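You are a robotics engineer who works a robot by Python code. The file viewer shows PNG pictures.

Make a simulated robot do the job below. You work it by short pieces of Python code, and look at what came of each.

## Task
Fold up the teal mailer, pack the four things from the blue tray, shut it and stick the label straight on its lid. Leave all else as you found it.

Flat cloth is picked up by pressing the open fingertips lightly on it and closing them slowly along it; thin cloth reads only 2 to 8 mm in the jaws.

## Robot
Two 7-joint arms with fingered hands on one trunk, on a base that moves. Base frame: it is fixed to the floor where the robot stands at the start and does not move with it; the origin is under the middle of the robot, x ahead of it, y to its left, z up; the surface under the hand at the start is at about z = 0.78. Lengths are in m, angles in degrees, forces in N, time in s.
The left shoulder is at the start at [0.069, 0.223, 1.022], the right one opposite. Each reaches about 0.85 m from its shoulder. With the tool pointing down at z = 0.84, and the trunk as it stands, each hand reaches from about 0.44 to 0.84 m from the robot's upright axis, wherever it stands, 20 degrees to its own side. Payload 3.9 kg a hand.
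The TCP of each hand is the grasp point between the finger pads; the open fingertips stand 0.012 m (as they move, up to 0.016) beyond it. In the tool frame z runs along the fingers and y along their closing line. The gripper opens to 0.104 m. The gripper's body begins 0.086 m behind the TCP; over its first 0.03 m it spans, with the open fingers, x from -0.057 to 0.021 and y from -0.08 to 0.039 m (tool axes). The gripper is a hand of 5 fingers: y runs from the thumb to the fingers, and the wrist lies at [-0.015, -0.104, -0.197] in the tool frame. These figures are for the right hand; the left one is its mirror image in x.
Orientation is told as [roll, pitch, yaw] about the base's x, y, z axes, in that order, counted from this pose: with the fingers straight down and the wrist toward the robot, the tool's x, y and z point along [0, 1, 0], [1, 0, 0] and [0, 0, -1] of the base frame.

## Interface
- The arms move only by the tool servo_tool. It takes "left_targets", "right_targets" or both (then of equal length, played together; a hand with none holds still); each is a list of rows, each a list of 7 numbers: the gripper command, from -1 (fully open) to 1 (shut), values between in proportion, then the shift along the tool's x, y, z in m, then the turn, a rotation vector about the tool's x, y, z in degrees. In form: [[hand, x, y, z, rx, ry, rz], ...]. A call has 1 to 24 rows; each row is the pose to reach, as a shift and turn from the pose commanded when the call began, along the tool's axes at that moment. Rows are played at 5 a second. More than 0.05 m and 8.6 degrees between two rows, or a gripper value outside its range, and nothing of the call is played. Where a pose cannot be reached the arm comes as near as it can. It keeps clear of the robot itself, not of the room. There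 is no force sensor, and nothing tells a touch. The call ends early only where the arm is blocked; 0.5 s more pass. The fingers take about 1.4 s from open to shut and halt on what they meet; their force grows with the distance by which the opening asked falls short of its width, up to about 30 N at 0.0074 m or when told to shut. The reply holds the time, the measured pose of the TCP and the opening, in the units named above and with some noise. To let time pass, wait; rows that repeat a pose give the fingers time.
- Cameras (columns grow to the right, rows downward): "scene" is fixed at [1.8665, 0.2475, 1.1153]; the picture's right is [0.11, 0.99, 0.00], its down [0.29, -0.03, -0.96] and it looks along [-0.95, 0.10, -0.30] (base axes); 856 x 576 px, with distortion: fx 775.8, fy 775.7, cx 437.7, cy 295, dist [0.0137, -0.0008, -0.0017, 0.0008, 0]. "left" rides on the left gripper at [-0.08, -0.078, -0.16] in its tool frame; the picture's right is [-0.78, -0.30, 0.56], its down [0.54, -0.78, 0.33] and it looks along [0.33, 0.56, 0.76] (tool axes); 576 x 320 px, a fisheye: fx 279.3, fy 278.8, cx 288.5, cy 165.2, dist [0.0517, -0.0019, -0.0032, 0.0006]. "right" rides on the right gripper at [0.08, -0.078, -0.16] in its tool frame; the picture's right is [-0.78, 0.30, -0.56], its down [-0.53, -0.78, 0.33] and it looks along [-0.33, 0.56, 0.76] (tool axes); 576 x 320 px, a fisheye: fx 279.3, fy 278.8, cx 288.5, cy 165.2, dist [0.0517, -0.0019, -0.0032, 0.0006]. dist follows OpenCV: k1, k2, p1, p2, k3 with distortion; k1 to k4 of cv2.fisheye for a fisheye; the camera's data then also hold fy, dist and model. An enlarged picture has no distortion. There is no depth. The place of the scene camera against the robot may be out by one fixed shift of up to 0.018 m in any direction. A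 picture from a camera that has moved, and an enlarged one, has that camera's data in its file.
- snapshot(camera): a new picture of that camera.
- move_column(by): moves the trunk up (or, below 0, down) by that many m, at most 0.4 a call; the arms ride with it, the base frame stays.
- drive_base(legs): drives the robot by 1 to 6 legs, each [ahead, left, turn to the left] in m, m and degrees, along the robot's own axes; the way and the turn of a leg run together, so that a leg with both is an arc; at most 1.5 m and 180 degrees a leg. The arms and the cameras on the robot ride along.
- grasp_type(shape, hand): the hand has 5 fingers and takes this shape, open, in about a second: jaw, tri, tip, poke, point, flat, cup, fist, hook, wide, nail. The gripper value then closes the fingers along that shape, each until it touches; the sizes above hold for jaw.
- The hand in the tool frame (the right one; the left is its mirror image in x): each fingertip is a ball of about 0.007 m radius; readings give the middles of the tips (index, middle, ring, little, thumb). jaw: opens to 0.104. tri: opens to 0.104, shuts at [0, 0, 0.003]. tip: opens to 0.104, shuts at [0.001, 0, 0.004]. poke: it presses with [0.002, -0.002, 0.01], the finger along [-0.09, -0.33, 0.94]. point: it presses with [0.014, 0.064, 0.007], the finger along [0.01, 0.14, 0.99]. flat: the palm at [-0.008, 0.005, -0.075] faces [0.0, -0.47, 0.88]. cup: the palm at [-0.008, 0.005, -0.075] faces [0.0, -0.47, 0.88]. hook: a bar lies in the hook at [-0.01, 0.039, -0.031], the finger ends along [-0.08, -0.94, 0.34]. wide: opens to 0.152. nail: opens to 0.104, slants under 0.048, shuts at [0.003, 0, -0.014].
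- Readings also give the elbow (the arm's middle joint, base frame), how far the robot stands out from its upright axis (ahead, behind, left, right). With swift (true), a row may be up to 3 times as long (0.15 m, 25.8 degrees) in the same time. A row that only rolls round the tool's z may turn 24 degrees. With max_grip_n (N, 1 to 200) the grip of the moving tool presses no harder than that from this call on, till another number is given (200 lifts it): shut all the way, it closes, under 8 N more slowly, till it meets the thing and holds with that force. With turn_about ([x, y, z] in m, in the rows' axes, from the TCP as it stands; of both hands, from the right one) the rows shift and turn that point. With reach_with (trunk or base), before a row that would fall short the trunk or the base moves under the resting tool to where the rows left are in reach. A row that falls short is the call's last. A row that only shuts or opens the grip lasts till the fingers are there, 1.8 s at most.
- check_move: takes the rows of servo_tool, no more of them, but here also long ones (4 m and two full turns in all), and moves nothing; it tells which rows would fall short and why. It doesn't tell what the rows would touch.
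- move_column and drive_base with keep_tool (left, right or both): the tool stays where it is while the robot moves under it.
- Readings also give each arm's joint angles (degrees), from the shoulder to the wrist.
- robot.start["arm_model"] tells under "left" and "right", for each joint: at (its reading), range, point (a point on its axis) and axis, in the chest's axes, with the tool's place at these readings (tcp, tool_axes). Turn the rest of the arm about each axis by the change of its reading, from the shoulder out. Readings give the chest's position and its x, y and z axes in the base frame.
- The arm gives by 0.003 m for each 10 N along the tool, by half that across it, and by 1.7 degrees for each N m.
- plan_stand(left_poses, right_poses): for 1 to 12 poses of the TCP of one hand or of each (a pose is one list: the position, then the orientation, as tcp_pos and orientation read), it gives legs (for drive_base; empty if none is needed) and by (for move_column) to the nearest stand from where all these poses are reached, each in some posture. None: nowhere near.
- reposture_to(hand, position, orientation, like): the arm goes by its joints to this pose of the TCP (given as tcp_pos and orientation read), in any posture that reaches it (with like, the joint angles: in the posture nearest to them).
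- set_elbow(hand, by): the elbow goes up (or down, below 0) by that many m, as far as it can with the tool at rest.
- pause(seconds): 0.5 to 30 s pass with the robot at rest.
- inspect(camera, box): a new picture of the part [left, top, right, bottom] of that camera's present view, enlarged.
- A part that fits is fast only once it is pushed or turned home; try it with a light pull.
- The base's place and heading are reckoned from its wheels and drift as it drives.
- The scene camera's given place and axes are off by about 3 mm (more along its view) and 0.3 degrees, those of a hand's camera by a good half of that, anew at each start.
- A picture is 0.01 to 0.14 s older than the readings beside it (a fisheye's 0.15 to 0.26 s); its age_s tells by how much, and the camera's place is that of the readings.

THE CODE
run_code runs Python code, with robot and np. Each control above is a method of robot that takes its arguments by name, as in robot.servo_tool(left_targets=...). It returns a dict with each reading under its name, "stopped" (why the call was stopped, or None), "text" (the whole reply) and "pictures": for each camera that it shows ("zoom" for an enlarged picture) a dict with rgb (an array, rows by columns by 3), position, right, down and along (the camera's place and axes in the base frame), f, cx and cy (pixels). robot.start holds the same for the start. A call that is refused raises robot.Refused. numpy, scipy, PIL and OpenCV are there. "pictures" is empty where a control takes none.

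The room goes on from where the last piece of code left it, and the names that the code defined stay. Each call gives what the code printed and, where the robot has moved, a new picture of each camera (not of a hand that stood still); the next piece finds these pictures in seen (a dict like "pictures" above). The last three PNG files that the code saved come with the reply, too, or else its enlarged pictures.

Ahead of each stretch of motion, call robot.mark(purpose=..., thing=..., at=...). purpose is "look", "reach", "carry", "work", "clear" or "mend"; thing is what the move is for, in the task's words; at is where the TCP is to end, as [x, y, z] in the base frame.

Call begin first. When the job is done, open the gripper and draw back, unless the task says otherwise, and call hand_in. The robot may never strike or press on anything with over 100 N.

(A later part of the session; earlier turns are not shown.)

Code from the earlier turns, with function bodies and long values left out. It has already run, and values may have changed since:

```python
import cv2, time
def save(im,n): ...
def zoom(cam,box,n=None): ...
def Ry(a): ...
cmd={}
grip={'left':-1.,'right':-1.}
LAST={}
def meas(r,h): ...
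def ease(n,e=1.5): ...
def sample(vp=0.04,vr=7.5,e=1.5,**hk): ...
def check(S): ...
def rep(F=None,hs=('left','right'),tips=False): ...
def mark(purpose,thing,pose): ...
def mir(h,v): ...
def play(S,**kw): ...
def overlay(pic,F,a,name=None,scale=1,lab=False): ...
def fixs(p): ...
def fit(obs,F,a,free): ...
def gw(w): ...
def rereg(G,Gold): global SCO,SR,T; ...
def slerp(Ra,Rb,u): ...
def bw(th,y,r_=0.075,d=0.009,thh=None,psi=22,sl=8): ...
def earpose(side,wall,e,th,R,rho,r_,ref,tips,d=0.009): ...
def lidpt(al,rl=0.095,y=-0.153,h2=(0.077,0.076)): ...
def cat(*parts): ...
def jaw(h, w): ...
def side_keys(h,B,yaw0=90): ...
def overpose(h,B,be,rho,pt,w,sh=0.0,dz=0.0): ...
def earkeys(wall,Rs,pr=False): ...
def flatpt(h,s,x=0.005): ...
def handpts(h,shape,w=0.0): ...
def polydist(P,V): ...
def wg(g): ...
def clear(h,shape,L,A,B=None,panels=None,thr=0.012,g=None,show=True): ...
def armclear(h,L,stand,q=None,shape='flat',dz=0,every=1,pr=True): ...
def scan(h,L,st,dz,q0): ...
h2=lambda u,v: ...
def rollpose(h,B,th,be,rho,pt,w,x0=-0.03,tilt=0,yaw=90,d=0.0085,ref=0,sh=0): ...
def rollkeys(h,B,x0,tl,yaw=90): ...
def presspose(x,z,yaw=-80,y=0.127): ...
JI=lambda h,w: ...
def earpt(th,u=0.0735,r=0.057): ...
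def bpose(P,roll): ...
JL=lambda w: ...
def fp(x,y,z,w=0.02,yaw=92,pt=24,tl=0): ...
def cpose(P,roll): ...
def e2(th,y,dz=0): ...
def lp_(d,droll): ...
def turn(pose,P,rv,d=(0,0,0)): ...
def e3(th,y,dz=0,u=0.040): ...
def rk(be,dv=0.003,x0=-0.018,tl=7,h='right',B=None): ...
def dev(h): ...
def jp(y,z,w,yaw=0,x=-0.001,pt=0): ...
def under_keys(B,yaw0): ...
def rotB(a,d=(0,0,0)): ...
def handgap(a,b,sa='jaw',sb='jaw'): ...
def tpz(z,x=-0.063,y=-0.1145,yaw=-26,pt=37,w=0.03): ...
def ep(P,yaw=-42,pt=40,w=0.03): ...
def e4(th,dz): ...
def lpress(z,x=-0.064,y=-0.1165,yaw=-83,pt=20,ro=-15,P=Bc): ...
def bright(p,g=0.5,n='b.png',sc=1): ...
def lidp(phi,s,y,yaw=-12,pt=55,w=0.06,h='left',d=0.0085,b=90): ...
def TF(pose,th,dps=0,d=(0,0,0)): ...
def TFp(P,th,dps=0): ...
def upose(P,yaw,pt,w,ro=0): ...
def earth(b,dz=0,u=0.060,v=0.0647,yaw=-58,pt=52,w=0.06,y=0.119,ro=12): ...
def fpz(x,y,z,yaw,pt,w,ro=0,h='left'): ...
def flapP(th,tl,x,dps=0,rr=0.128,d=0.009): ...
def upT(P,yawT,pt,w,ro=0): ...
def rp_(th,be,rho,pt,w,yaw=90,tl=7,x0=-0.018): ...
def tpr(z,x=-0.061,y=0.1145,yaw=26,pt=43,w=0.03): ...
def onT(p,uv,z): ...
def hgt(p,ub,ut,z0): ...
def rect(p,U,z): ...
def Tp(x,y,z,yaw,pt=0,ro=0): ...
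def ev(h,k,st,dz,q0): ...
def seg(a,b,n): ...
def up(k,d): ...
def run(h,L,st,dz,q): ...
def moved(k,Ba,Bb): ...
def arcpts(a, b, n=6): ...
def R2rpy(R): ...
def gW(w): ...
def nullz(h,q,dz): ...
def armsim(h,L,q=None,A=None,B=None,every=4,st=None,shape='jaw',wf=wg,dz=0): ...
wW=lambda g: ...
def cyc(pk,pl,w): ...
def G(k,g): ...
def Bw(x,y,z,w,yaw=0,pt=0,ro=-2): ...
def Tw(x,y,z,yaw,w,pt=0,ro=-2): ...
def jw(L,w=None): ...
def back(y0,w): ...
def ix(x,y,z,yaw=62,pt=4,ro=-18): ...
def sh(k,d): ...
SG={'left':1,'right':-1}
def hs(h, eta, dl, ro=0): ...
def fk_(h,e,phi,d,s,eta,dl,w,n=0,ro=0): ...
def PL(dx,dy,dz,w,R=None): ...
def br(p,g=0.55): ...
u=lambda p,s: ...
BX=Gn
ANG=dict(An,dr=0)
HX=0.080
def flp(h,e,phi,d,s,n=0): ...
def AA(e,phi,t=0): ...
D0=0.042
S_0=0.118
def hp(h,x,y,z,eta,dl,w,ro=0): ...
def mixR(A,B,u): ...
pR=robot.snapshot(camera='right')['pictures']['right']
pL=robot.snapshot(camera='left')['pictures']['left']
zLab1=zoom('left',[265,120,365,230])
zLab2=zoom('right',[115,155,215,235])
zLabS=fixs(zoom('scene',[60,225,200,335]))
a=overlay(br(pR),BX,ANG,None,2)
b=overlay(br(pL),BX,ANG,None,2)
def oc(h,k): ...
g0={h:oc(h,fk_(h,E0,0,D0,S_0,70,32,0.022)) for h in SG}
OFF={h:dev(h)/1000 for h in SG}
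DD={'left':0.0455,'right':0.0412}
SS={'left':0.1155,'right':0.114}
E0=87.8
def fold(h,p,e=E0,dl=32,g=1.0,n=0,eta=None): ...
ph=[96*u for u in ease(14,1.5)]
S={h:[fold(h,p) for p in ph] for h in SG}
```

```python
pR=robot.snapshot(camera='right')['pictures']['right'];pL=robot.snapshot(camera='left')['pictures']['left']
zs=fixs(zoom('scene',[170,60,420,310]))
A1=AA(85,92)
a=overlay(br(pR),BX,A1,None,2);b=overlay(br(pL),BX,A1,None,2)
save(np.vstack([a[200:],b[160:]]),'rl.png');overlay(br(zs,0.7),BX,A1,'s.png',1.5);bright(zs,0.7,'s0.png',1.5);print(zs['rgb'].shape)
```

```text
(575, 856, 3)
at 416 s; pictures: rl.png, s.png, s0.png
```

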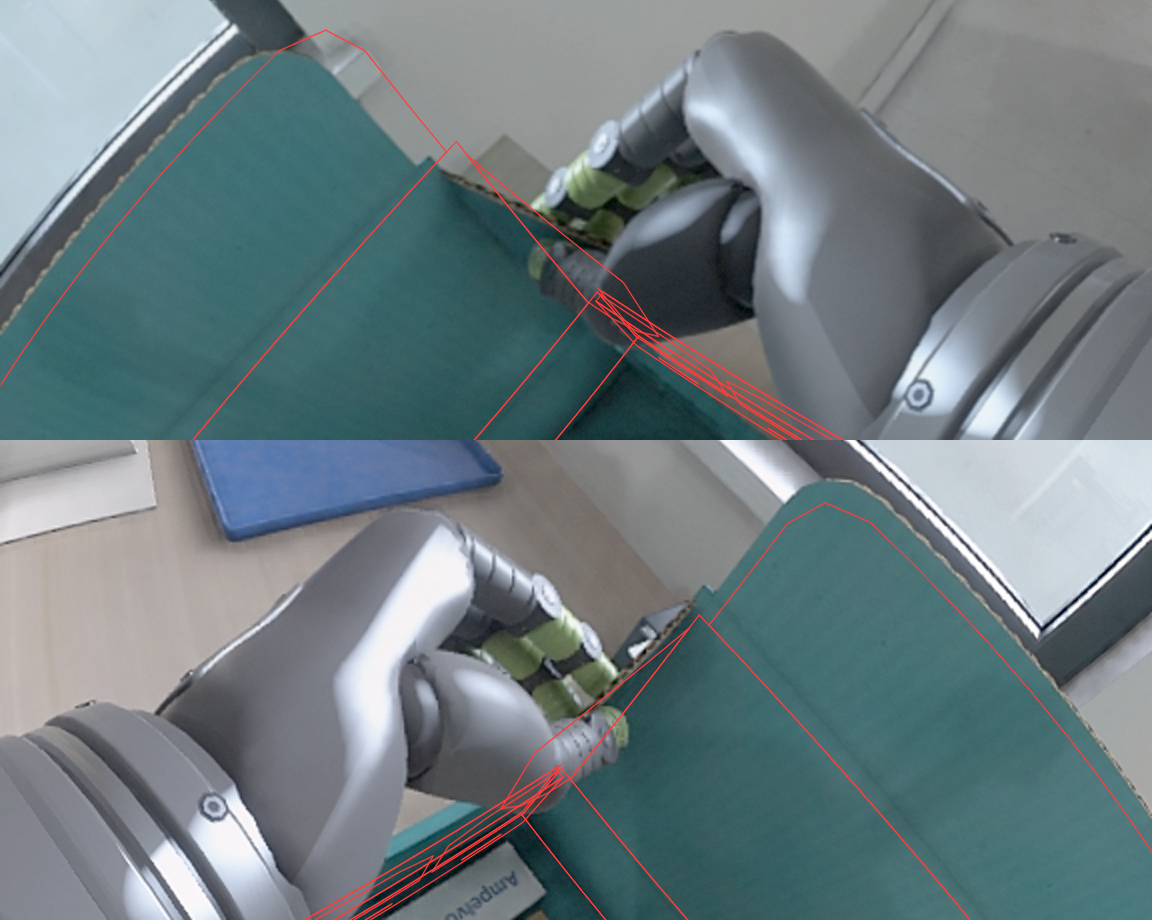

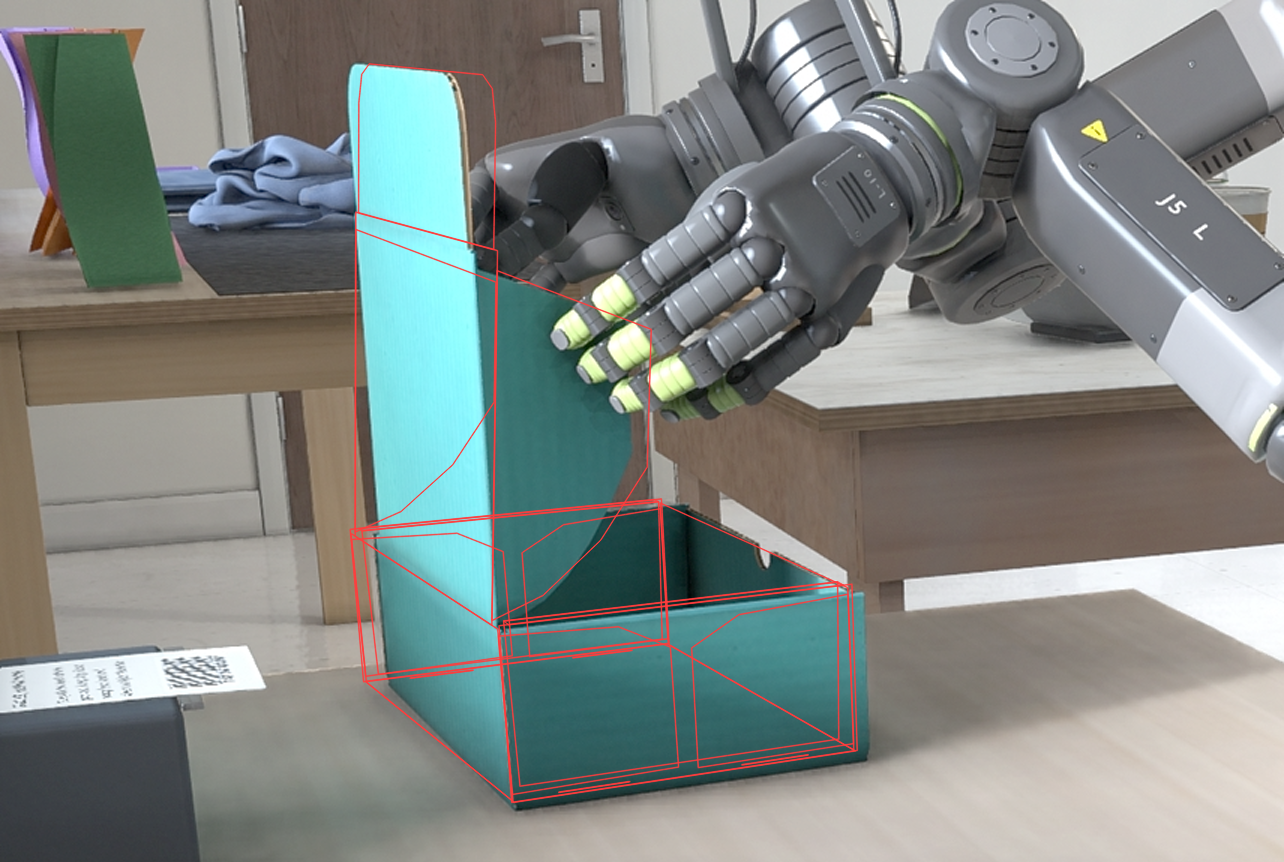

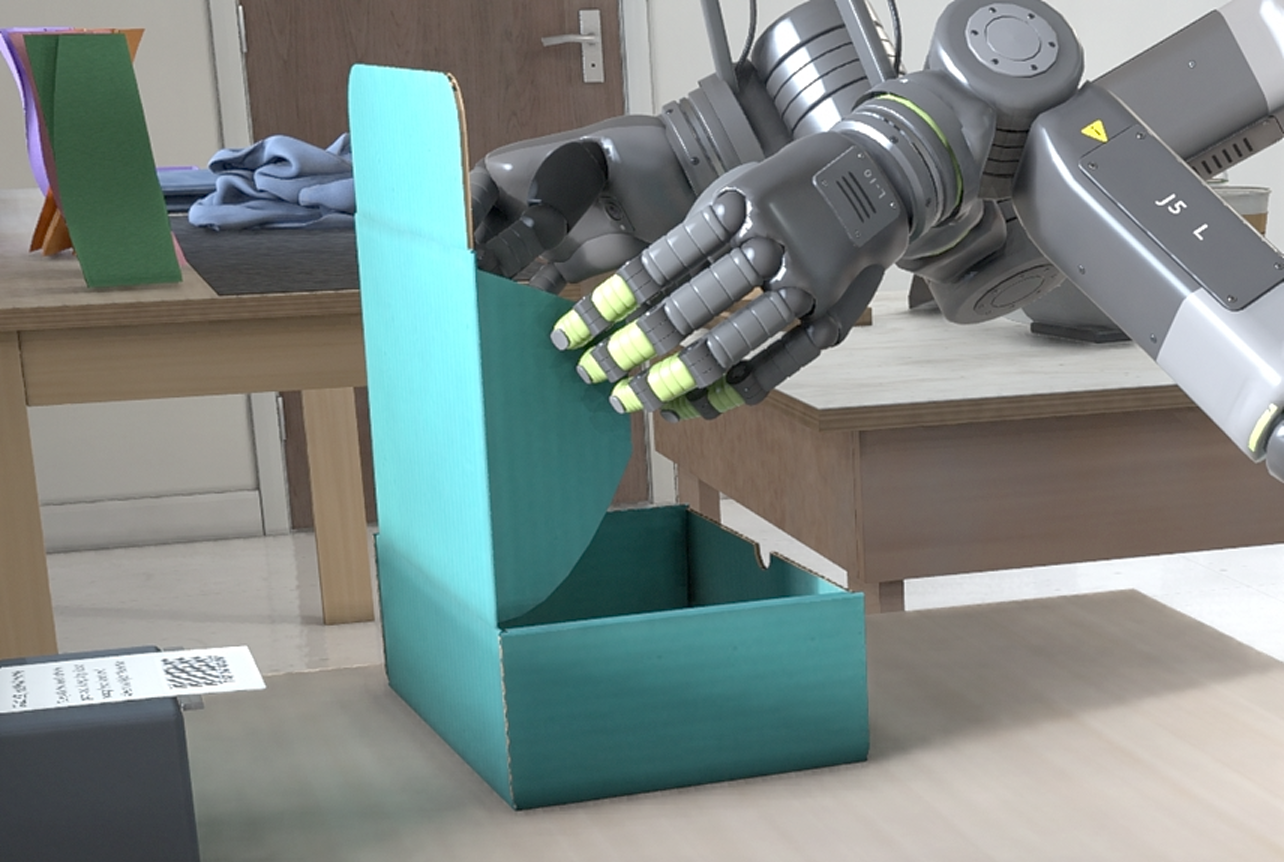

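```python
s=1.5
obs=[(zs,u((514,807),s),'sl',0),(zs,u((501,631),s),'sl',1),(zs,u((862,594),s),'sl',2),(zs,u((867,758),s),'sl',3),(zs,u((376,533),s),'sr',2),(zs,u((388,683),s),'sr',3),(zs,u((689,506),s),'sr',1),(zs,u((475,252),s),'lid',2),(zs,u((357,214),s),'lid',1),(zs,u((630,455),s),'dl',3),
(pR,u((430,359),2),'lid',1),(pL,u((706,308),2),'lid',2),(pL,u((618,405),2),'dl',(4,5)),(pR,u((605,443),2),'dr',(4,5)),(pR,u((520,406),2),'dr',(4,5)),(pL,u((660,354),2),'dl',(4,5))]
Gn,An=fit(obs,BX,A1,['x','y','yaw','lid','dl','dr'])
rep(Gn,tips=True)
a=overlay(br(pR),Gn,An,None,2);b=overlay(br(pL),Gn,An,None,2)
save(np.vstack([a[200:],b[160:]]),'rl.png')
```

```text
fit {'x': -3.7, 'y': 12.8, 'yaw': -2.7, 'lid': -4.1, 'dl': 12.4, 'dr': -17.2} -> {'lid': 1.8, 'dl': 104.4, 'dr': 74.8} T [0.3392 0.1767] 4.3 res [-0.2  0.4 -0.1 -0.4  0.4 -1.2  0.5  0.6 -0.7 -1.4 -0.3 -0.1  0.5 -2.1
 -0.7  0.  -0.3 -0.9 -0.9  0.1  1.2 -0.5 -1.7 -0.8 -0.7 -0.1  0.2  0.2]
left t 416.2 tcp [ 26.4  97.2 192.9] dev mm [ 1.2  2.7 -0.8] deg 0.8 w 0.0025 q [ 44   6 -36 103 -28 -95 118] elb [-0.01  0.4   0.11]
   tips [[37.1, 104.4, 195.1], [26.5, 104.6, 181.8], [17.0, 115.6, 169.7], [-3.5, 113.1, 164.3], [26.1, 88.8, 193.9]]
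right t 416.2 tcp [  40.7 -122.4  194.3] dev mm [-0.4 -8.3  1. ] deg 0.5 w 0.0 q [ 61  24 -58  99   1 -82 134] elb [ 0.03 -0.18  0.19]
   tips [[49.6, -123.2, 197.1], [39.4, -127.0, 183.3], [30.1, -136.6, 171.0], [12.9, -138.3, 164.6], [39.1, -111.8, 193.4]]
at 416 s; pictures: rl.png
```

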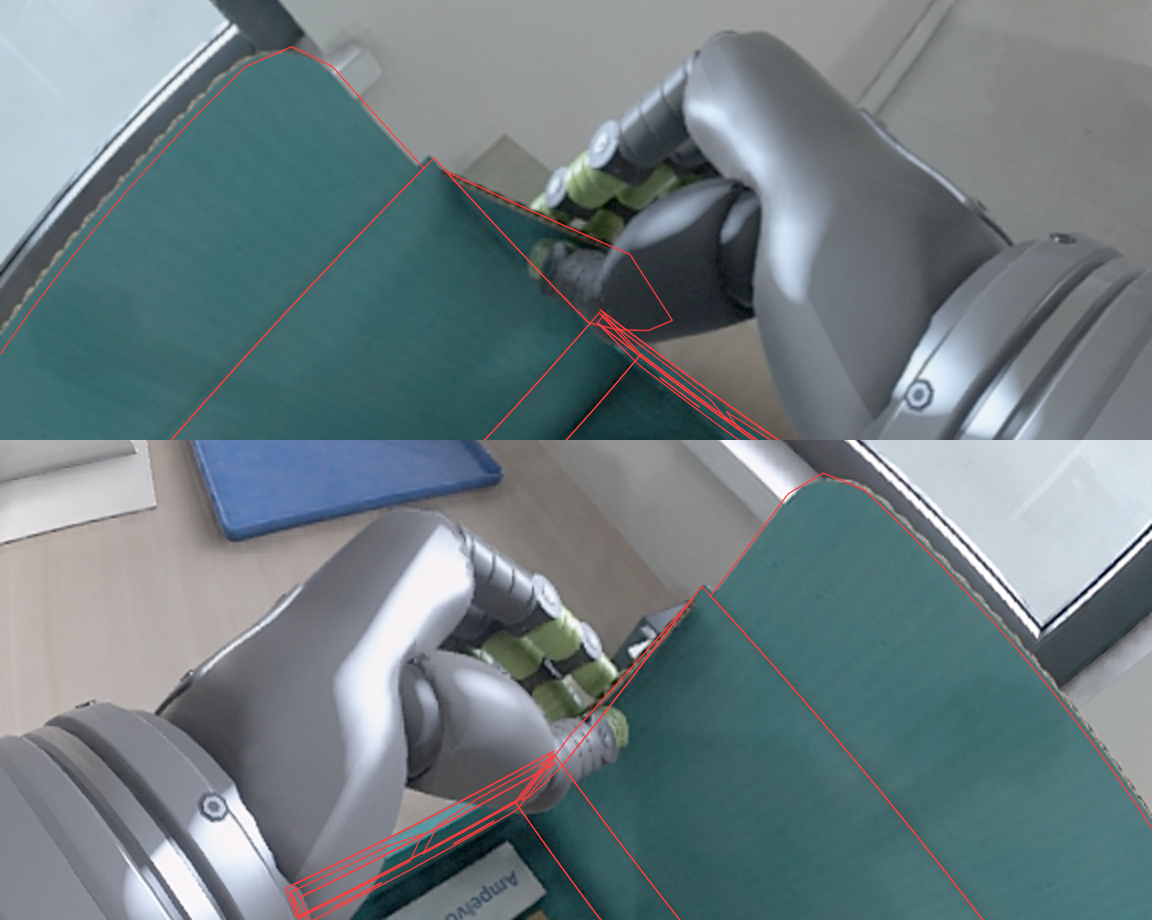

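```python
oldR=BX.R.copy();BX=Gn;BR=Gn;ANG=dict(An);E0=180-ANG['b']-ANG['lid'];print(E0)
def tipsT(h,w): return np.array([mir(h,t) for t in ([0.006,w/2+0.007,0.003],[-0.011,w/2+0.007,0.004],[-0.028,w/2+0.008,0.0],[-0.043,w/2+0.009,-0.013],[0,-w/2-0.007,0.0025])])
def flapco(h,P,e,phi):
    o=flp(h,e,phi,0,0);return np.array([[(p-o)@(flp(h,e,phi,*a)-o) for a in ((1,0,0),(0,1,0),(0,0,1))] for p in P])
for h,k in (('left','dl'),('right','dr')):
    p,R=meas(LAST,h);print(h,(flapco(h,BX.l(p+np.array(LAST[h+'_fingertips'])@R.T),E0,ANG[k])*1000).round(0).tolist())
def ft(h,e,phi,d,s,i,eta,dl,ro,w,n=0.0072): return (*BX.pose(flp(h,e,phi,d,s,n),hs(h,eta,dl,ro),tipsT(h,w)[i]),gw(w))
for ro in (-20,-12,0,12,20):
  for e,dl in ((E0,32),(40,24)):
    k=ft('right',e,96,0.044,0.107,1,20,dl,ro,0.012);print(ro,round(e),(flapco('right',BX.l(k[0]+tipsT('right',0.012)@k[1].T),e,96)*1000).round(0).tolist())
k=ft('left',E0,99,0.043,0.119,0,24,32,0,0.012);print((flapco('left',BX.l(k[0]+tipsT('left',0.012)@k[1].T),E0,99)*1000).round(0).tolist())
```

```text
89.13095438561768
left [[41.0, 120.0, 6.0], [51.0, 106.0, 9.0], [58.0, 94.0, 22.0], [79.0, 89.0, 24.0], [55.0, 118.0, -7.0]]
right [[31.0, 121.0, 6.0], [42.0, 108.0, 7.0], [54.0, 96.0, 14.0], [71.0, 89.0, 11.0], [39.0, 118.0, -8.0]]
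-20 89 [[34.0, 121.0, 9.0], [44.0, 107.0, 7.0], [57.0, 95.0, 8.0], [76.0, 90.0, 13.0], [45.0, 124.0, -15.0]]
-20 40 [[28.0, 111.0, 9.0], [44.0, 107.0, 7.0], [61.0, 107.0, 8.0], [79.0, 116.0, 12.0], [33.0, 119.0, -16.0]]
-12 89 [[35.0, 121.0, 7.0], [44.0, 107.0, 7.0], [56.0, 95.0, 10.0], [74.0, 90.0, 17.0], [47.0, 122.0, -17.0]]
-12 40 [[28.0, 112.0, 7.0], [44.0, 107.0, 7.0], [61.0, 106.0, 10.0], [78.0, 115.0, 16.0], [37.0, 119.0, -17.0]]
0 89 [[36.0, 122.0, 4.0], [44.0, 107.0, 7.0], [55.0, 95.0, 14.0], [72.0, 89.0, 23.0], [51.0, 117.0, -18.0]]
0 40 [[28.0, 113.0, 4.0], [44.0, 107.0, 7.0], [60.0, 105.0, 13.0], [76.0, 113.0, 22.0], [42.0, 118.0, -19.0]]
12 89 [[38.0, 122.0, 1.0], [44.0, 107.0, 7.0], [53.0, 95.0, 17.0], [68.0, 90.0, 28.0], [55.0, 112.0, -18.0]]
12 40 [[30.0, 114.0, 0.0], [44.0, 107.0, 7.0], [59.0, 105.0, 17.0], [73.0, 111.0, 28.0], [48.0, 117.0, -19.0]]
20 89 [[39.0, 121.0, -1.0], [44.0, 107.0, 7.0], [52.0, 96.0, 18.0], [66.0, 91.0, 32.0], [57.0, 109.0, -18.0]]
20 40 [[31.0, 114.0, -2.0], [44.0, 107.0, 7.0], [57.0, 104.0, 18.0], [71.0, 111.0, 32.0], [52.0, 116.0, -18.0]]
[[43.0, 119.0, 7.0], [50.0, 104.0, 12.0], [60.0, 92.0, 19.0], [76.0, 86.0, 30.0], [60.0, 114.0, -13.0]]
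at 416 s; pictures: none, as the robot has not moved
```

```python
OFF={h:dev(h)/1000 for h in SG}
def hl(e,phi=100,dl=32,w=0.012,n=0.0072,eta=25): return oc('left',ft('left',e,phi,0.041,0.120,0,eta,dl,0,w,n))
def hr(e,phi=98,dl=32,w=0.012,n=0.0072,eta=20): return oc('right',ft('right',e,phi,0.043,0.108,1,eta,dl,-18,w,n))
S=sample(left=[hl(E0)],right=[hr(E0)],vr=4,vp=0.006)
print(handgap(hl(E0),hr(E0)),handgap(hl(40,dl=24),hr(40,dl=24)));check(S)
mark('work','teal mailer lid flaps',S['right'][-1])
r=play(S);rep(BX,tips=True)
pR=robot.snapshot(camera='right')['pictures']['right'];pL=robot.snapshot(camera='left')['pictures']['left']
zs=fixs(zoom('scene',[170,60,420,310]))
A1=AA(E0,98)
a=overlay(br(pR),BX,A1,None,2);b=overlay(br(pL),BX,A1,None,2)
save(np.vstack([a[160:],b[160:]]),'rl.png');overlay(br(zs,0.7),BX,A1,'s.png',1.5)
```

```text
(53, 'wrist', 'wrist') (65, 'wrist', 'wrist')
check(7 rows): every row is in reach
left t 418.1 tcp [ 26.1  97.  193.1] dev mm [1.4 0.  0.2] deg 0.5 w 0.0115 q [ 44  10 -37 105 -22 -93 118] elb [-0.01  0.43  0.11]
   tips [[39.7, 109.6, 195.1], [28.5, 109.9, 181.6], [16.7, 114.8, 169.7], [-1.0, 118.9, 165.2], [23.9, 85.4, 193.5]]
right t 418.1 tcp [ 34.3 -95.8 198.9] dev mm [-1.9 -3.9  2. ] deg 0.2 w 0.0168 q [ 62  12 -52  93   1 -98 145] elb [ 0.04 -0.12  0.19]
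   tips [[41.9, -110.6, 197.1], [33.8, -109.1, 184.1], [19.8, -105.9, 172.9], [2.3, -108.8, 166.8], [34.1, -82.1, 200.9]]
at 418 s; pictures: scene, right, left, rl.png, s.png
```

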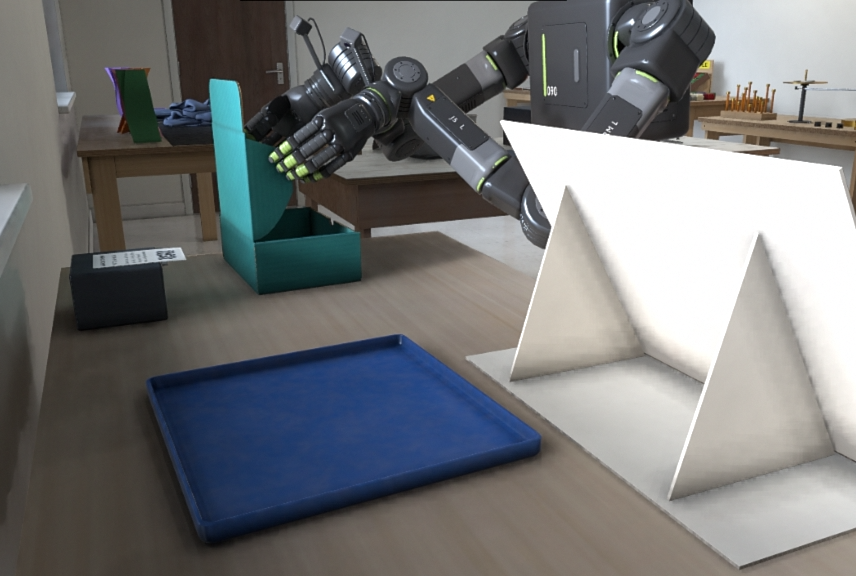

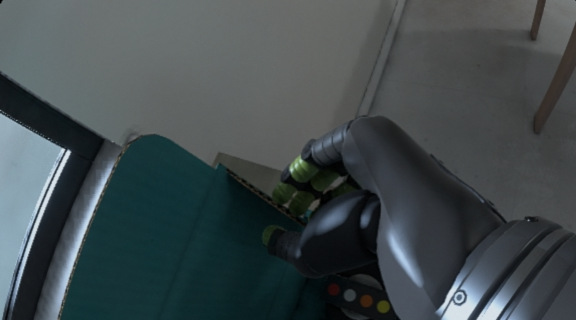

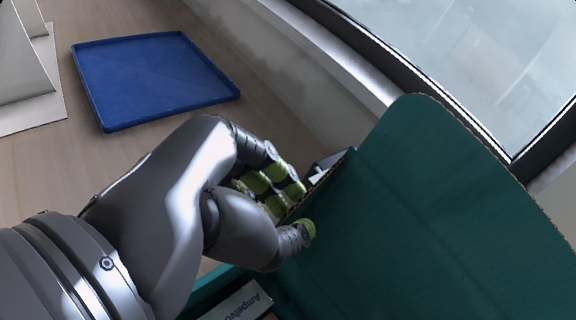

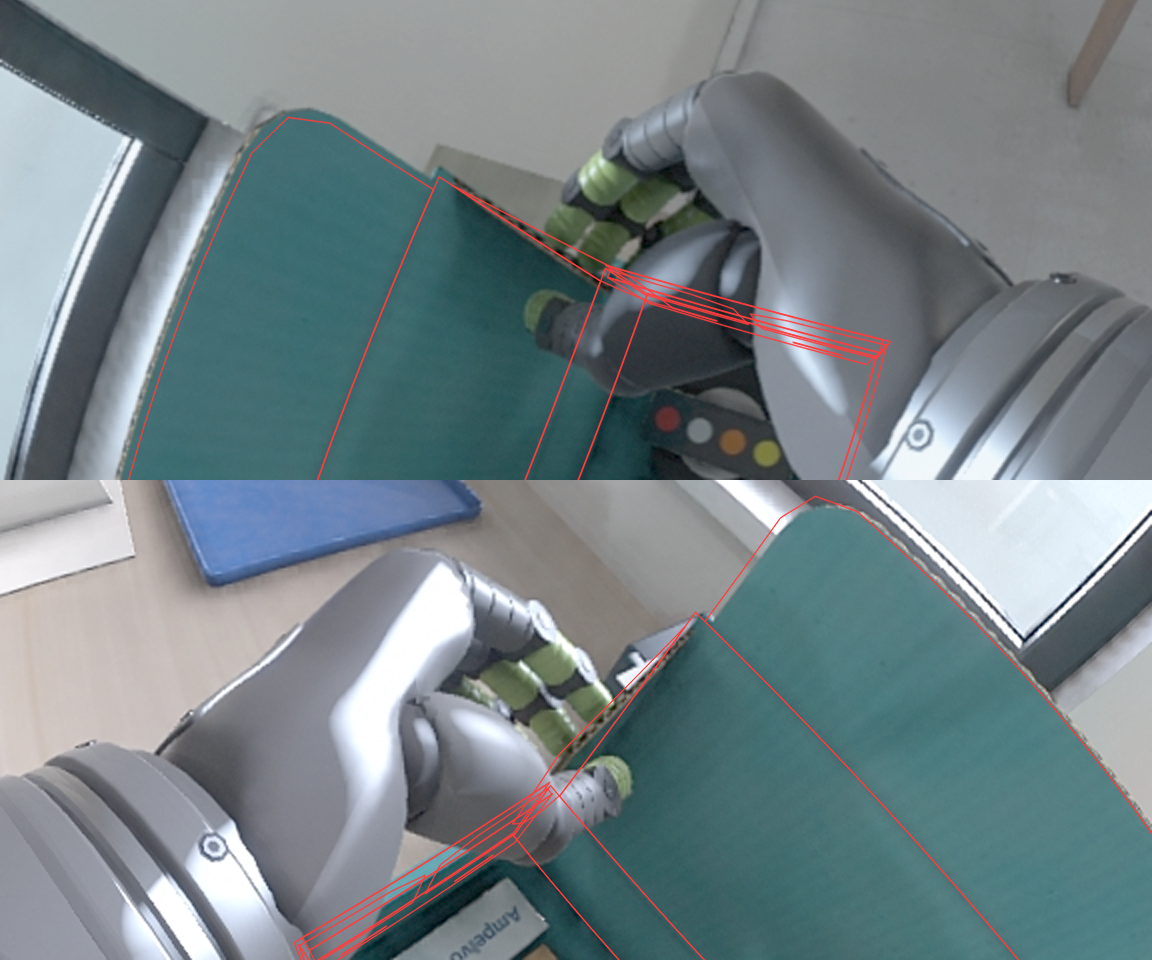

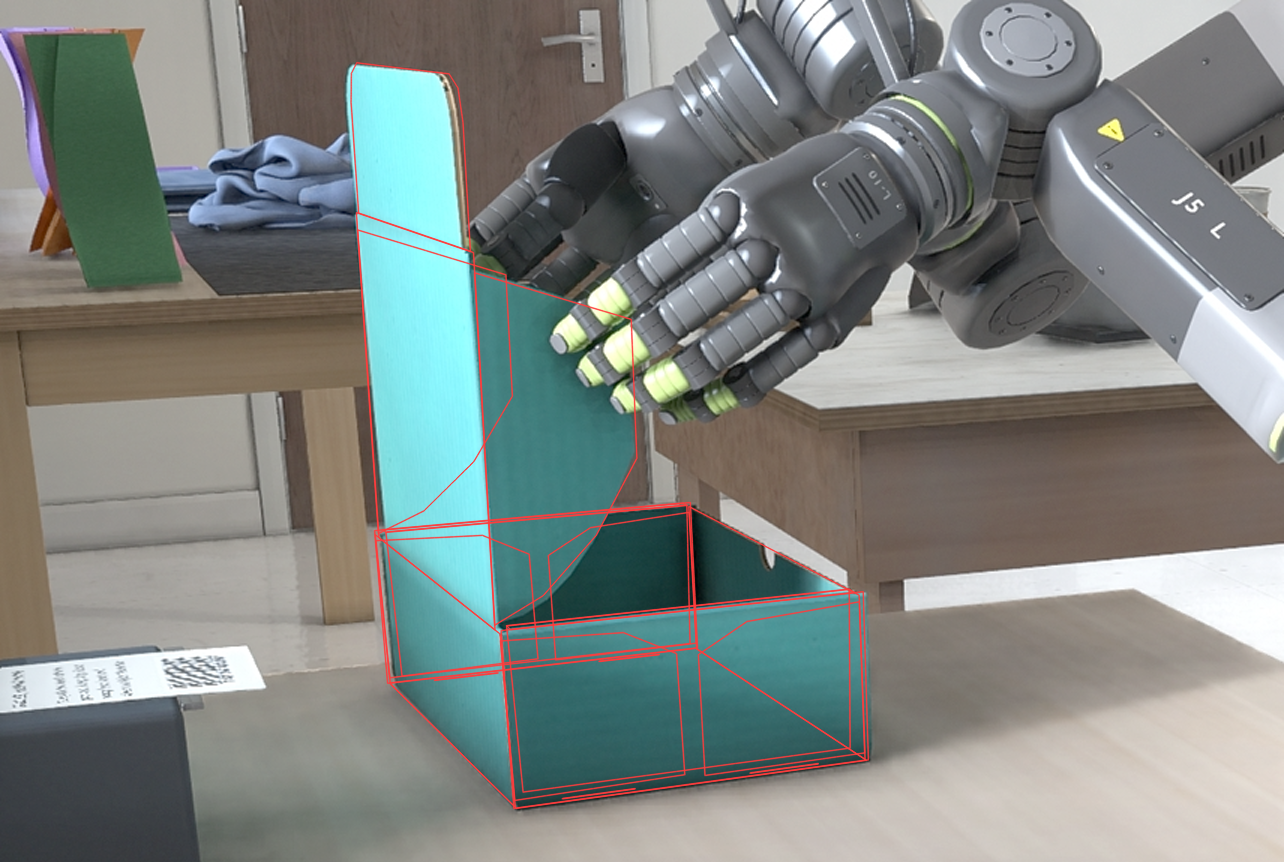

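```python
s=1.5
obs=[(zs,u((515,807),s),'sl',0),(zs,u((502,631),s),'sl',1),(zs,u((864,594),s),'sl',2),(zs,u((869,758),s),'sl',3),(zs,u((380,533),s),'sr',2),(zs,u((393,683),s),'sr',3),(zs,u((696,507),s),'sr',1),(zs,u((470,252),s),'lid',2),(zs,u((354,214),s),'lid',1),(zs,u((629,455),s),'dl',3),
(pR,u((440,329),2),'lid',1),(pL,u((702,296),2),'lid',2),(pL,u((566,440),2),'dl',(4,5)),(pR,u((590,436),2),'dr',(4,5)),(pR,u((520,391),2),'dr',(4,5)),(pL,u((640,364),2),'dl',(4,5))]
Gn,An=fit(obs,BX,A1,['x','y','yaw','lid','dl','dr'])
BX=Gn;ANG=dict(An);E0=180-ANG['b']-ANG['lid'];print(E0)
for h,k in (('left','dl'),('right','dr')):
    p,R=meas(LAST,h);print(h,(flapco(h,BX.l(p+np.array(LAST[h+'_fingertips'])@R.T),E0,ANG[k])*1000).round(0).tolist())
def lower(h,de,ddl,i):
    # the bearing fingertip goes round the lid hinge by de; the hand follows only by ddl
    p,R=meas(LAST,h);tip=np.array(LAST[h+'_fingertips'])[i];P=BX.l(p+R@tip);o=p-cmd[h][0]
    Hg=np.array([HX,0,0.0762]);Q=Ry(-de);Pn=Hg+Q@(P-Hg);Rn=BX.R@Ry(-ddl)@BX.R.T@cmd[h][1]
    return (BX.w(Pn)-Rn@cmd[h][1].T@R@tip-o,Rn,grip[h])
DE=E0-39
SC={h:[lower(h,DE*x,8*x,i) for x in ease(12,1.5)] for h,i in (('left',0),('right',1))}
print(BX.l(SC['left'][-1][0]),BX.l(SC['right'][-1][0]),handgap(SC['left'][-1],SC['right'][-1]))
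check(SC)
for h in SG:
    armsim(h,SC[h],A=AA(40,98),every=11)
    for j in (5,11): clear(h,'jaw',[(SC[h][j][0]+meas(LAST,h)[0]-cmd[h][0],*SC[h][j][1:])],AA(E0-DE*ease(12,1.5)[j],100),thr=0.015)
```

```text
fit {'x': -1.6, 'y': -0.7, 'yaw': -0.5, 'lid': -1.0, 'dl': 2.2, 'dr': 7.2} -> {'lid': 0.8, 'dl': 100.2, 'dr': 105.2} T [0.3376 0.1758] 3.8 res [-0.4 -0.1 -0.3 -0.7  0.  -1.3  0.1  0.5 -0.3 -1.9 -0.4 -0.7 -0.4 -2.8
 -1.2 -0.   0.5 -1.1  1.2 -0.5  0.   1.2 -0.4 -1.2  0.6 -0.3  0.6 -0.3]
90.16376310269763
left [[39.0, 119.0, 9.0], [50.0, 105.0, 11.0], [61.0, 93.0, 18.0], [78.0, 89.0, 25.0], [59.0, 117.0, -12.0]]
right [[34.0, 121.0, 10.0], [43.0, 108.0, 11.0], [57.0, 97.0, 11.0], [73.0, 90.0, 19.0], [50.0, 125.0, -15.0]]
[-0.05201184  0.09789863  0.11571056] [-0.03121504 -0.09089453  0.12258879] (55, 'wrist', 'wrist')
check(12 rows): every row is in reach
   0 [ 42  10 -36 106 -23 -92 118] m22 elb [-0.01  0.43  0.11] wr [0.15 0.24 0.28] sign183 box66
   11 [ 19   9 -36 114 -44 -79 125] m29 elb [-0.13  0.42  0.04] wr [0.07 0.23 0.18] sign227 box135
 => left rows 12 margin 22 err 0.000 sign 183 box 66 table 25 jump 2
  0 ['dl-fing -2']
  0 ['f-fing 4', 'efl-fing 6', 'dl-fing -3', 'sl-fing 1', 'rl-fing 1', 'il-fing 5']
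   0 [ 61  10 -51  92  -1 -98 144] m16 elb [ 0.04 -0.11  0.18] wr [0.19 0.12 0.31] sign485 box65
   11 [ 34   8 -43 106 -27 -89 140] m25 elb [-0.06 -0.09  0.08] wr [0.11 0.11 0.22] sign490 box95
 => right rows 12 margin 15 err 0.000 sign 485 box 65 table 50 jump 2
  0 ['dr-fing -5']
  0 ['f-fing 9', 'efr-fing 11', 'dr-fing -6', 'sr-fing 6', 'rr-fing 5', 'ir-fing 5']
at 418 s; pictures: scene
```

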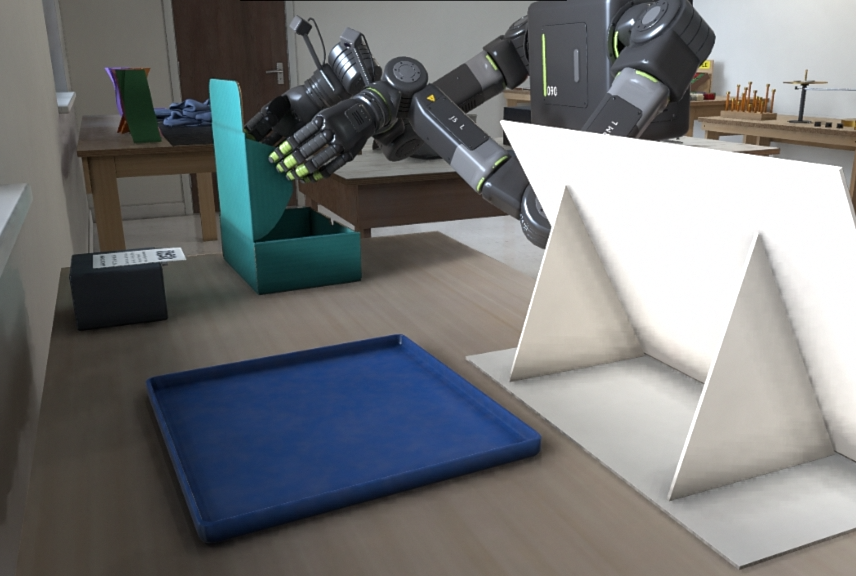

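```python
DE=E0-40
SC={h:[lower(h,DE*x,3*x,i) for x in ease(13,1.5)] for h,i in (('left',0),('right',1))}
bad=[]
for h in SG:
    armsim(h,SC[h],A=AA(40,98),every=0)
    bad+=clear(h,'jaw',[(SC[h][-1][0]+meas(LAST,h)[0]-cmd[h][0],*SC[h][-1][1:])],AA(40,100),thr=0.02)[0]
assert not any(b.startswith(('lid','tuck')) and int(b.split()[-1])<4 for b in bad)
mark('work','teal mailer lid',SC['right'][-1])
r=play(SC);rep(BX,tips=True)
pR=robot.snapshot(camera='right')['pictures']['right'];pL=robot.snapshot(camera='left')['pictures']['left']
zs=fixs(zoom('scene',[190,130,420,300]))
A1=AA(40,100)
a=overlay(br(pR),BX,A1,None,2);b=overlay(br(pL),BX,A1,None,2)
save(np.vstack([a[160:],b[160:]]),'rl.png');overlay(br(zs,0.7),BX,A1,'s.png',1.5)
```

```text
=> left rows 13 margin 22 err 0.000 sign 183 box 66 table 23 jump 1
  0 ['f-fing 8', 'efl-fing 10', 'dl-fing -3', 'sl-fing 5', 'rl-fing 5', 'il-fing 9']
 => right rows 13 margin 14 err 0.000 sign 485 box 65 table 60 jump 2
  0 ['f-fing 14', 'efr-fing 16', 'lid-fing 19', 'dr-fing -6', 'sr-fing 11', 'rr-fing 10', 'ir-fing 10']
left t 421.2 tcp [-50.2  95.8 119.7] dev mm [ 1.3 -2.1  0.8] deg 0.4 w 0.0129 q [ 29  15 -44 115 -33 -91 128] elb [-0.08  0.45  0.07]
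   tips [[-38.8, 105.1, 123.1], [-46.5, 109.5, 109.1], [-57.1, 113.9, 96.0], [-73.5, 124.1, 89.1], [-54.3, 82.1, 119.2]]
right t 421.2 tcp [-30.3 -94.2 125.4] dev mm [-1.  -3.3  0.8] deg 0.3 w 0.012 q [ 46  16 -54 106 -11 -98 150] elb [-0.02 -0.14  0.13]
   tips [[-21.3, -105.9, 125.4], [-30.5, -104.2, 110.2], [-43.5, -104.3, 98.7], [-60.6, -107.3, 91.7], [-30.8, -80.4, 127.4]]
at 421 s; pictures: scene, right, left, rl.png, s.png
```

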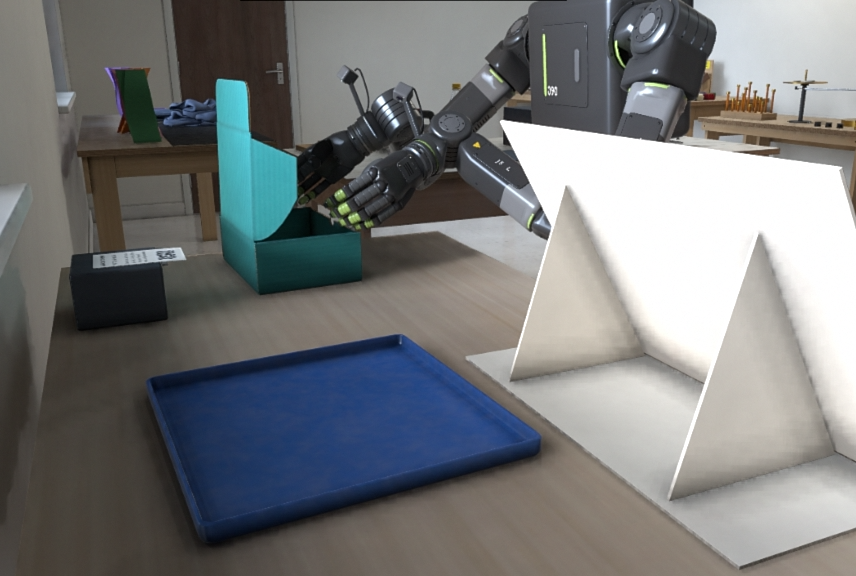

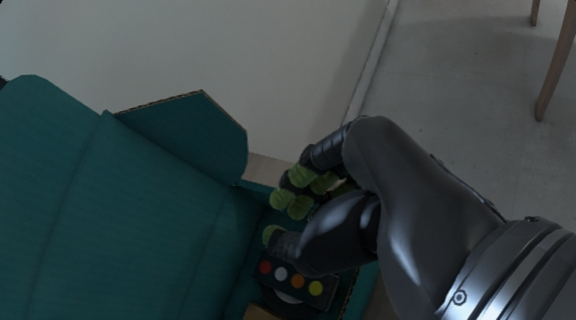

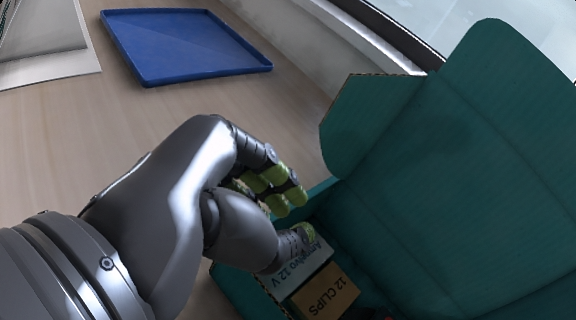

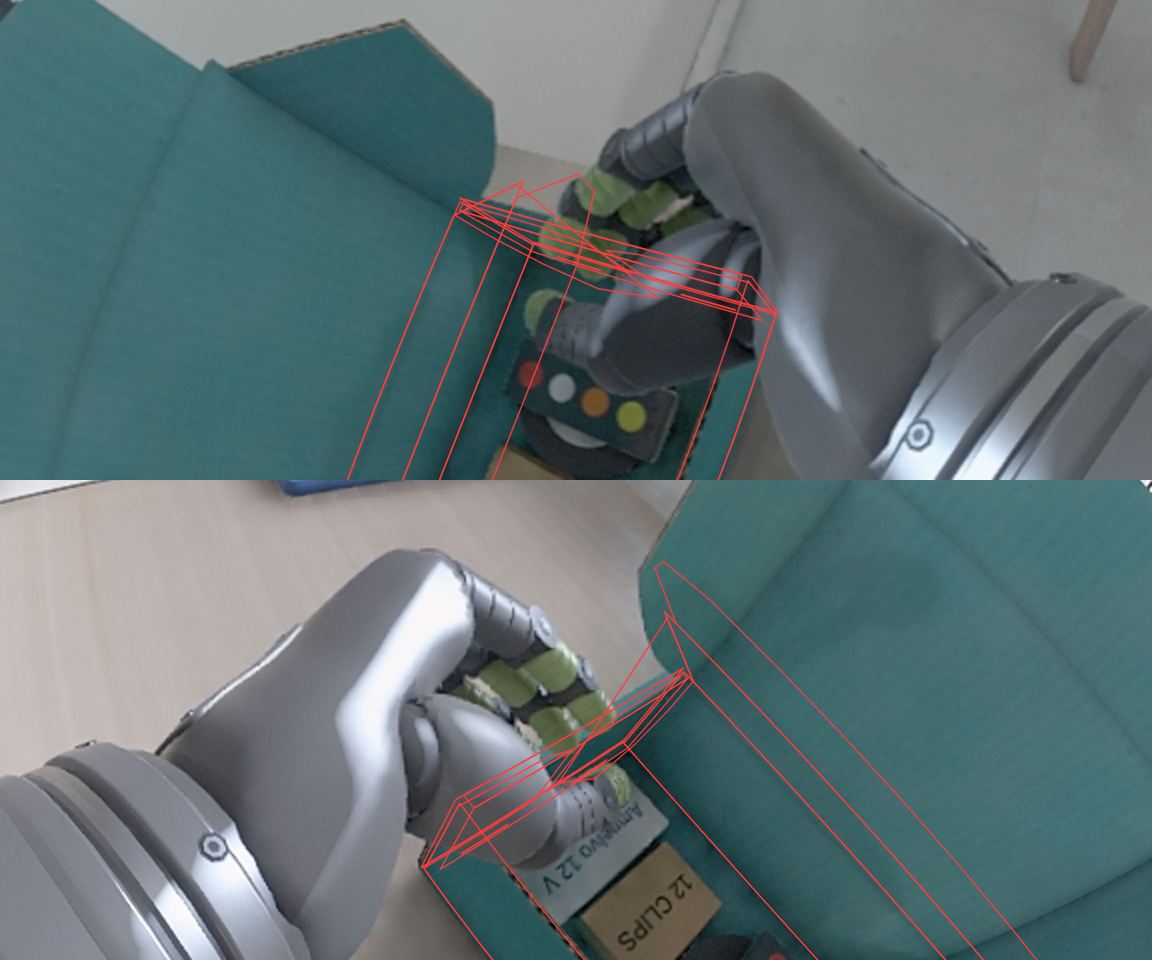

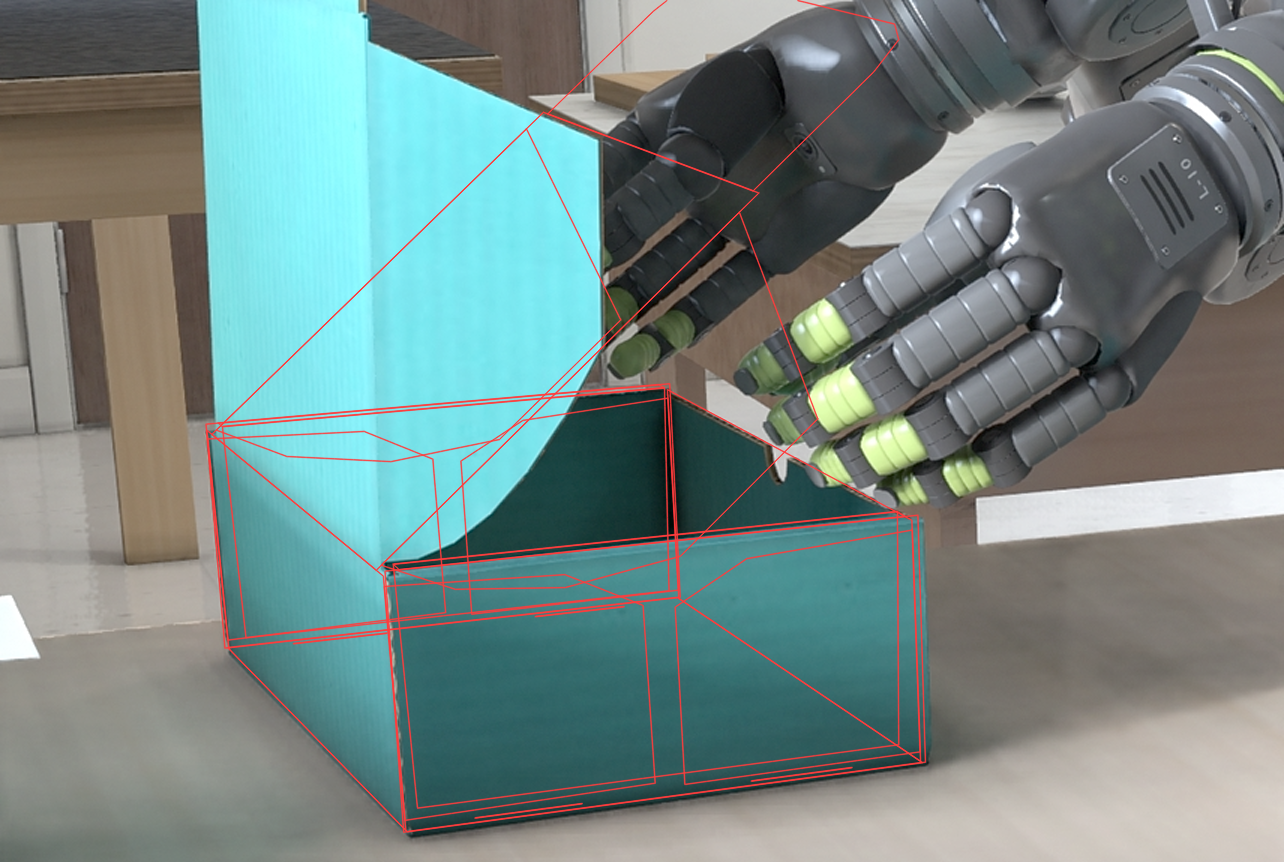

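```python
z1=fixs(zoom('scene',[235,215,305,262]));z2=zoom('left',[300,140,380,220]);z3=zoom('right',[200,145,280,225]);zs=fixs(zoom('scene',[170,60,420,310]))
bright(z1,0.7,'a.png',1.2)
save(np.hstack([br(z2)['rgb'],br(z3)['rgb']]),'b.png');overlay(br(zs,0.7),BX,AA(87,57),'s.png',1.5)
```

```text
at 421 s; pictures: a.png, b.png, s.png
```

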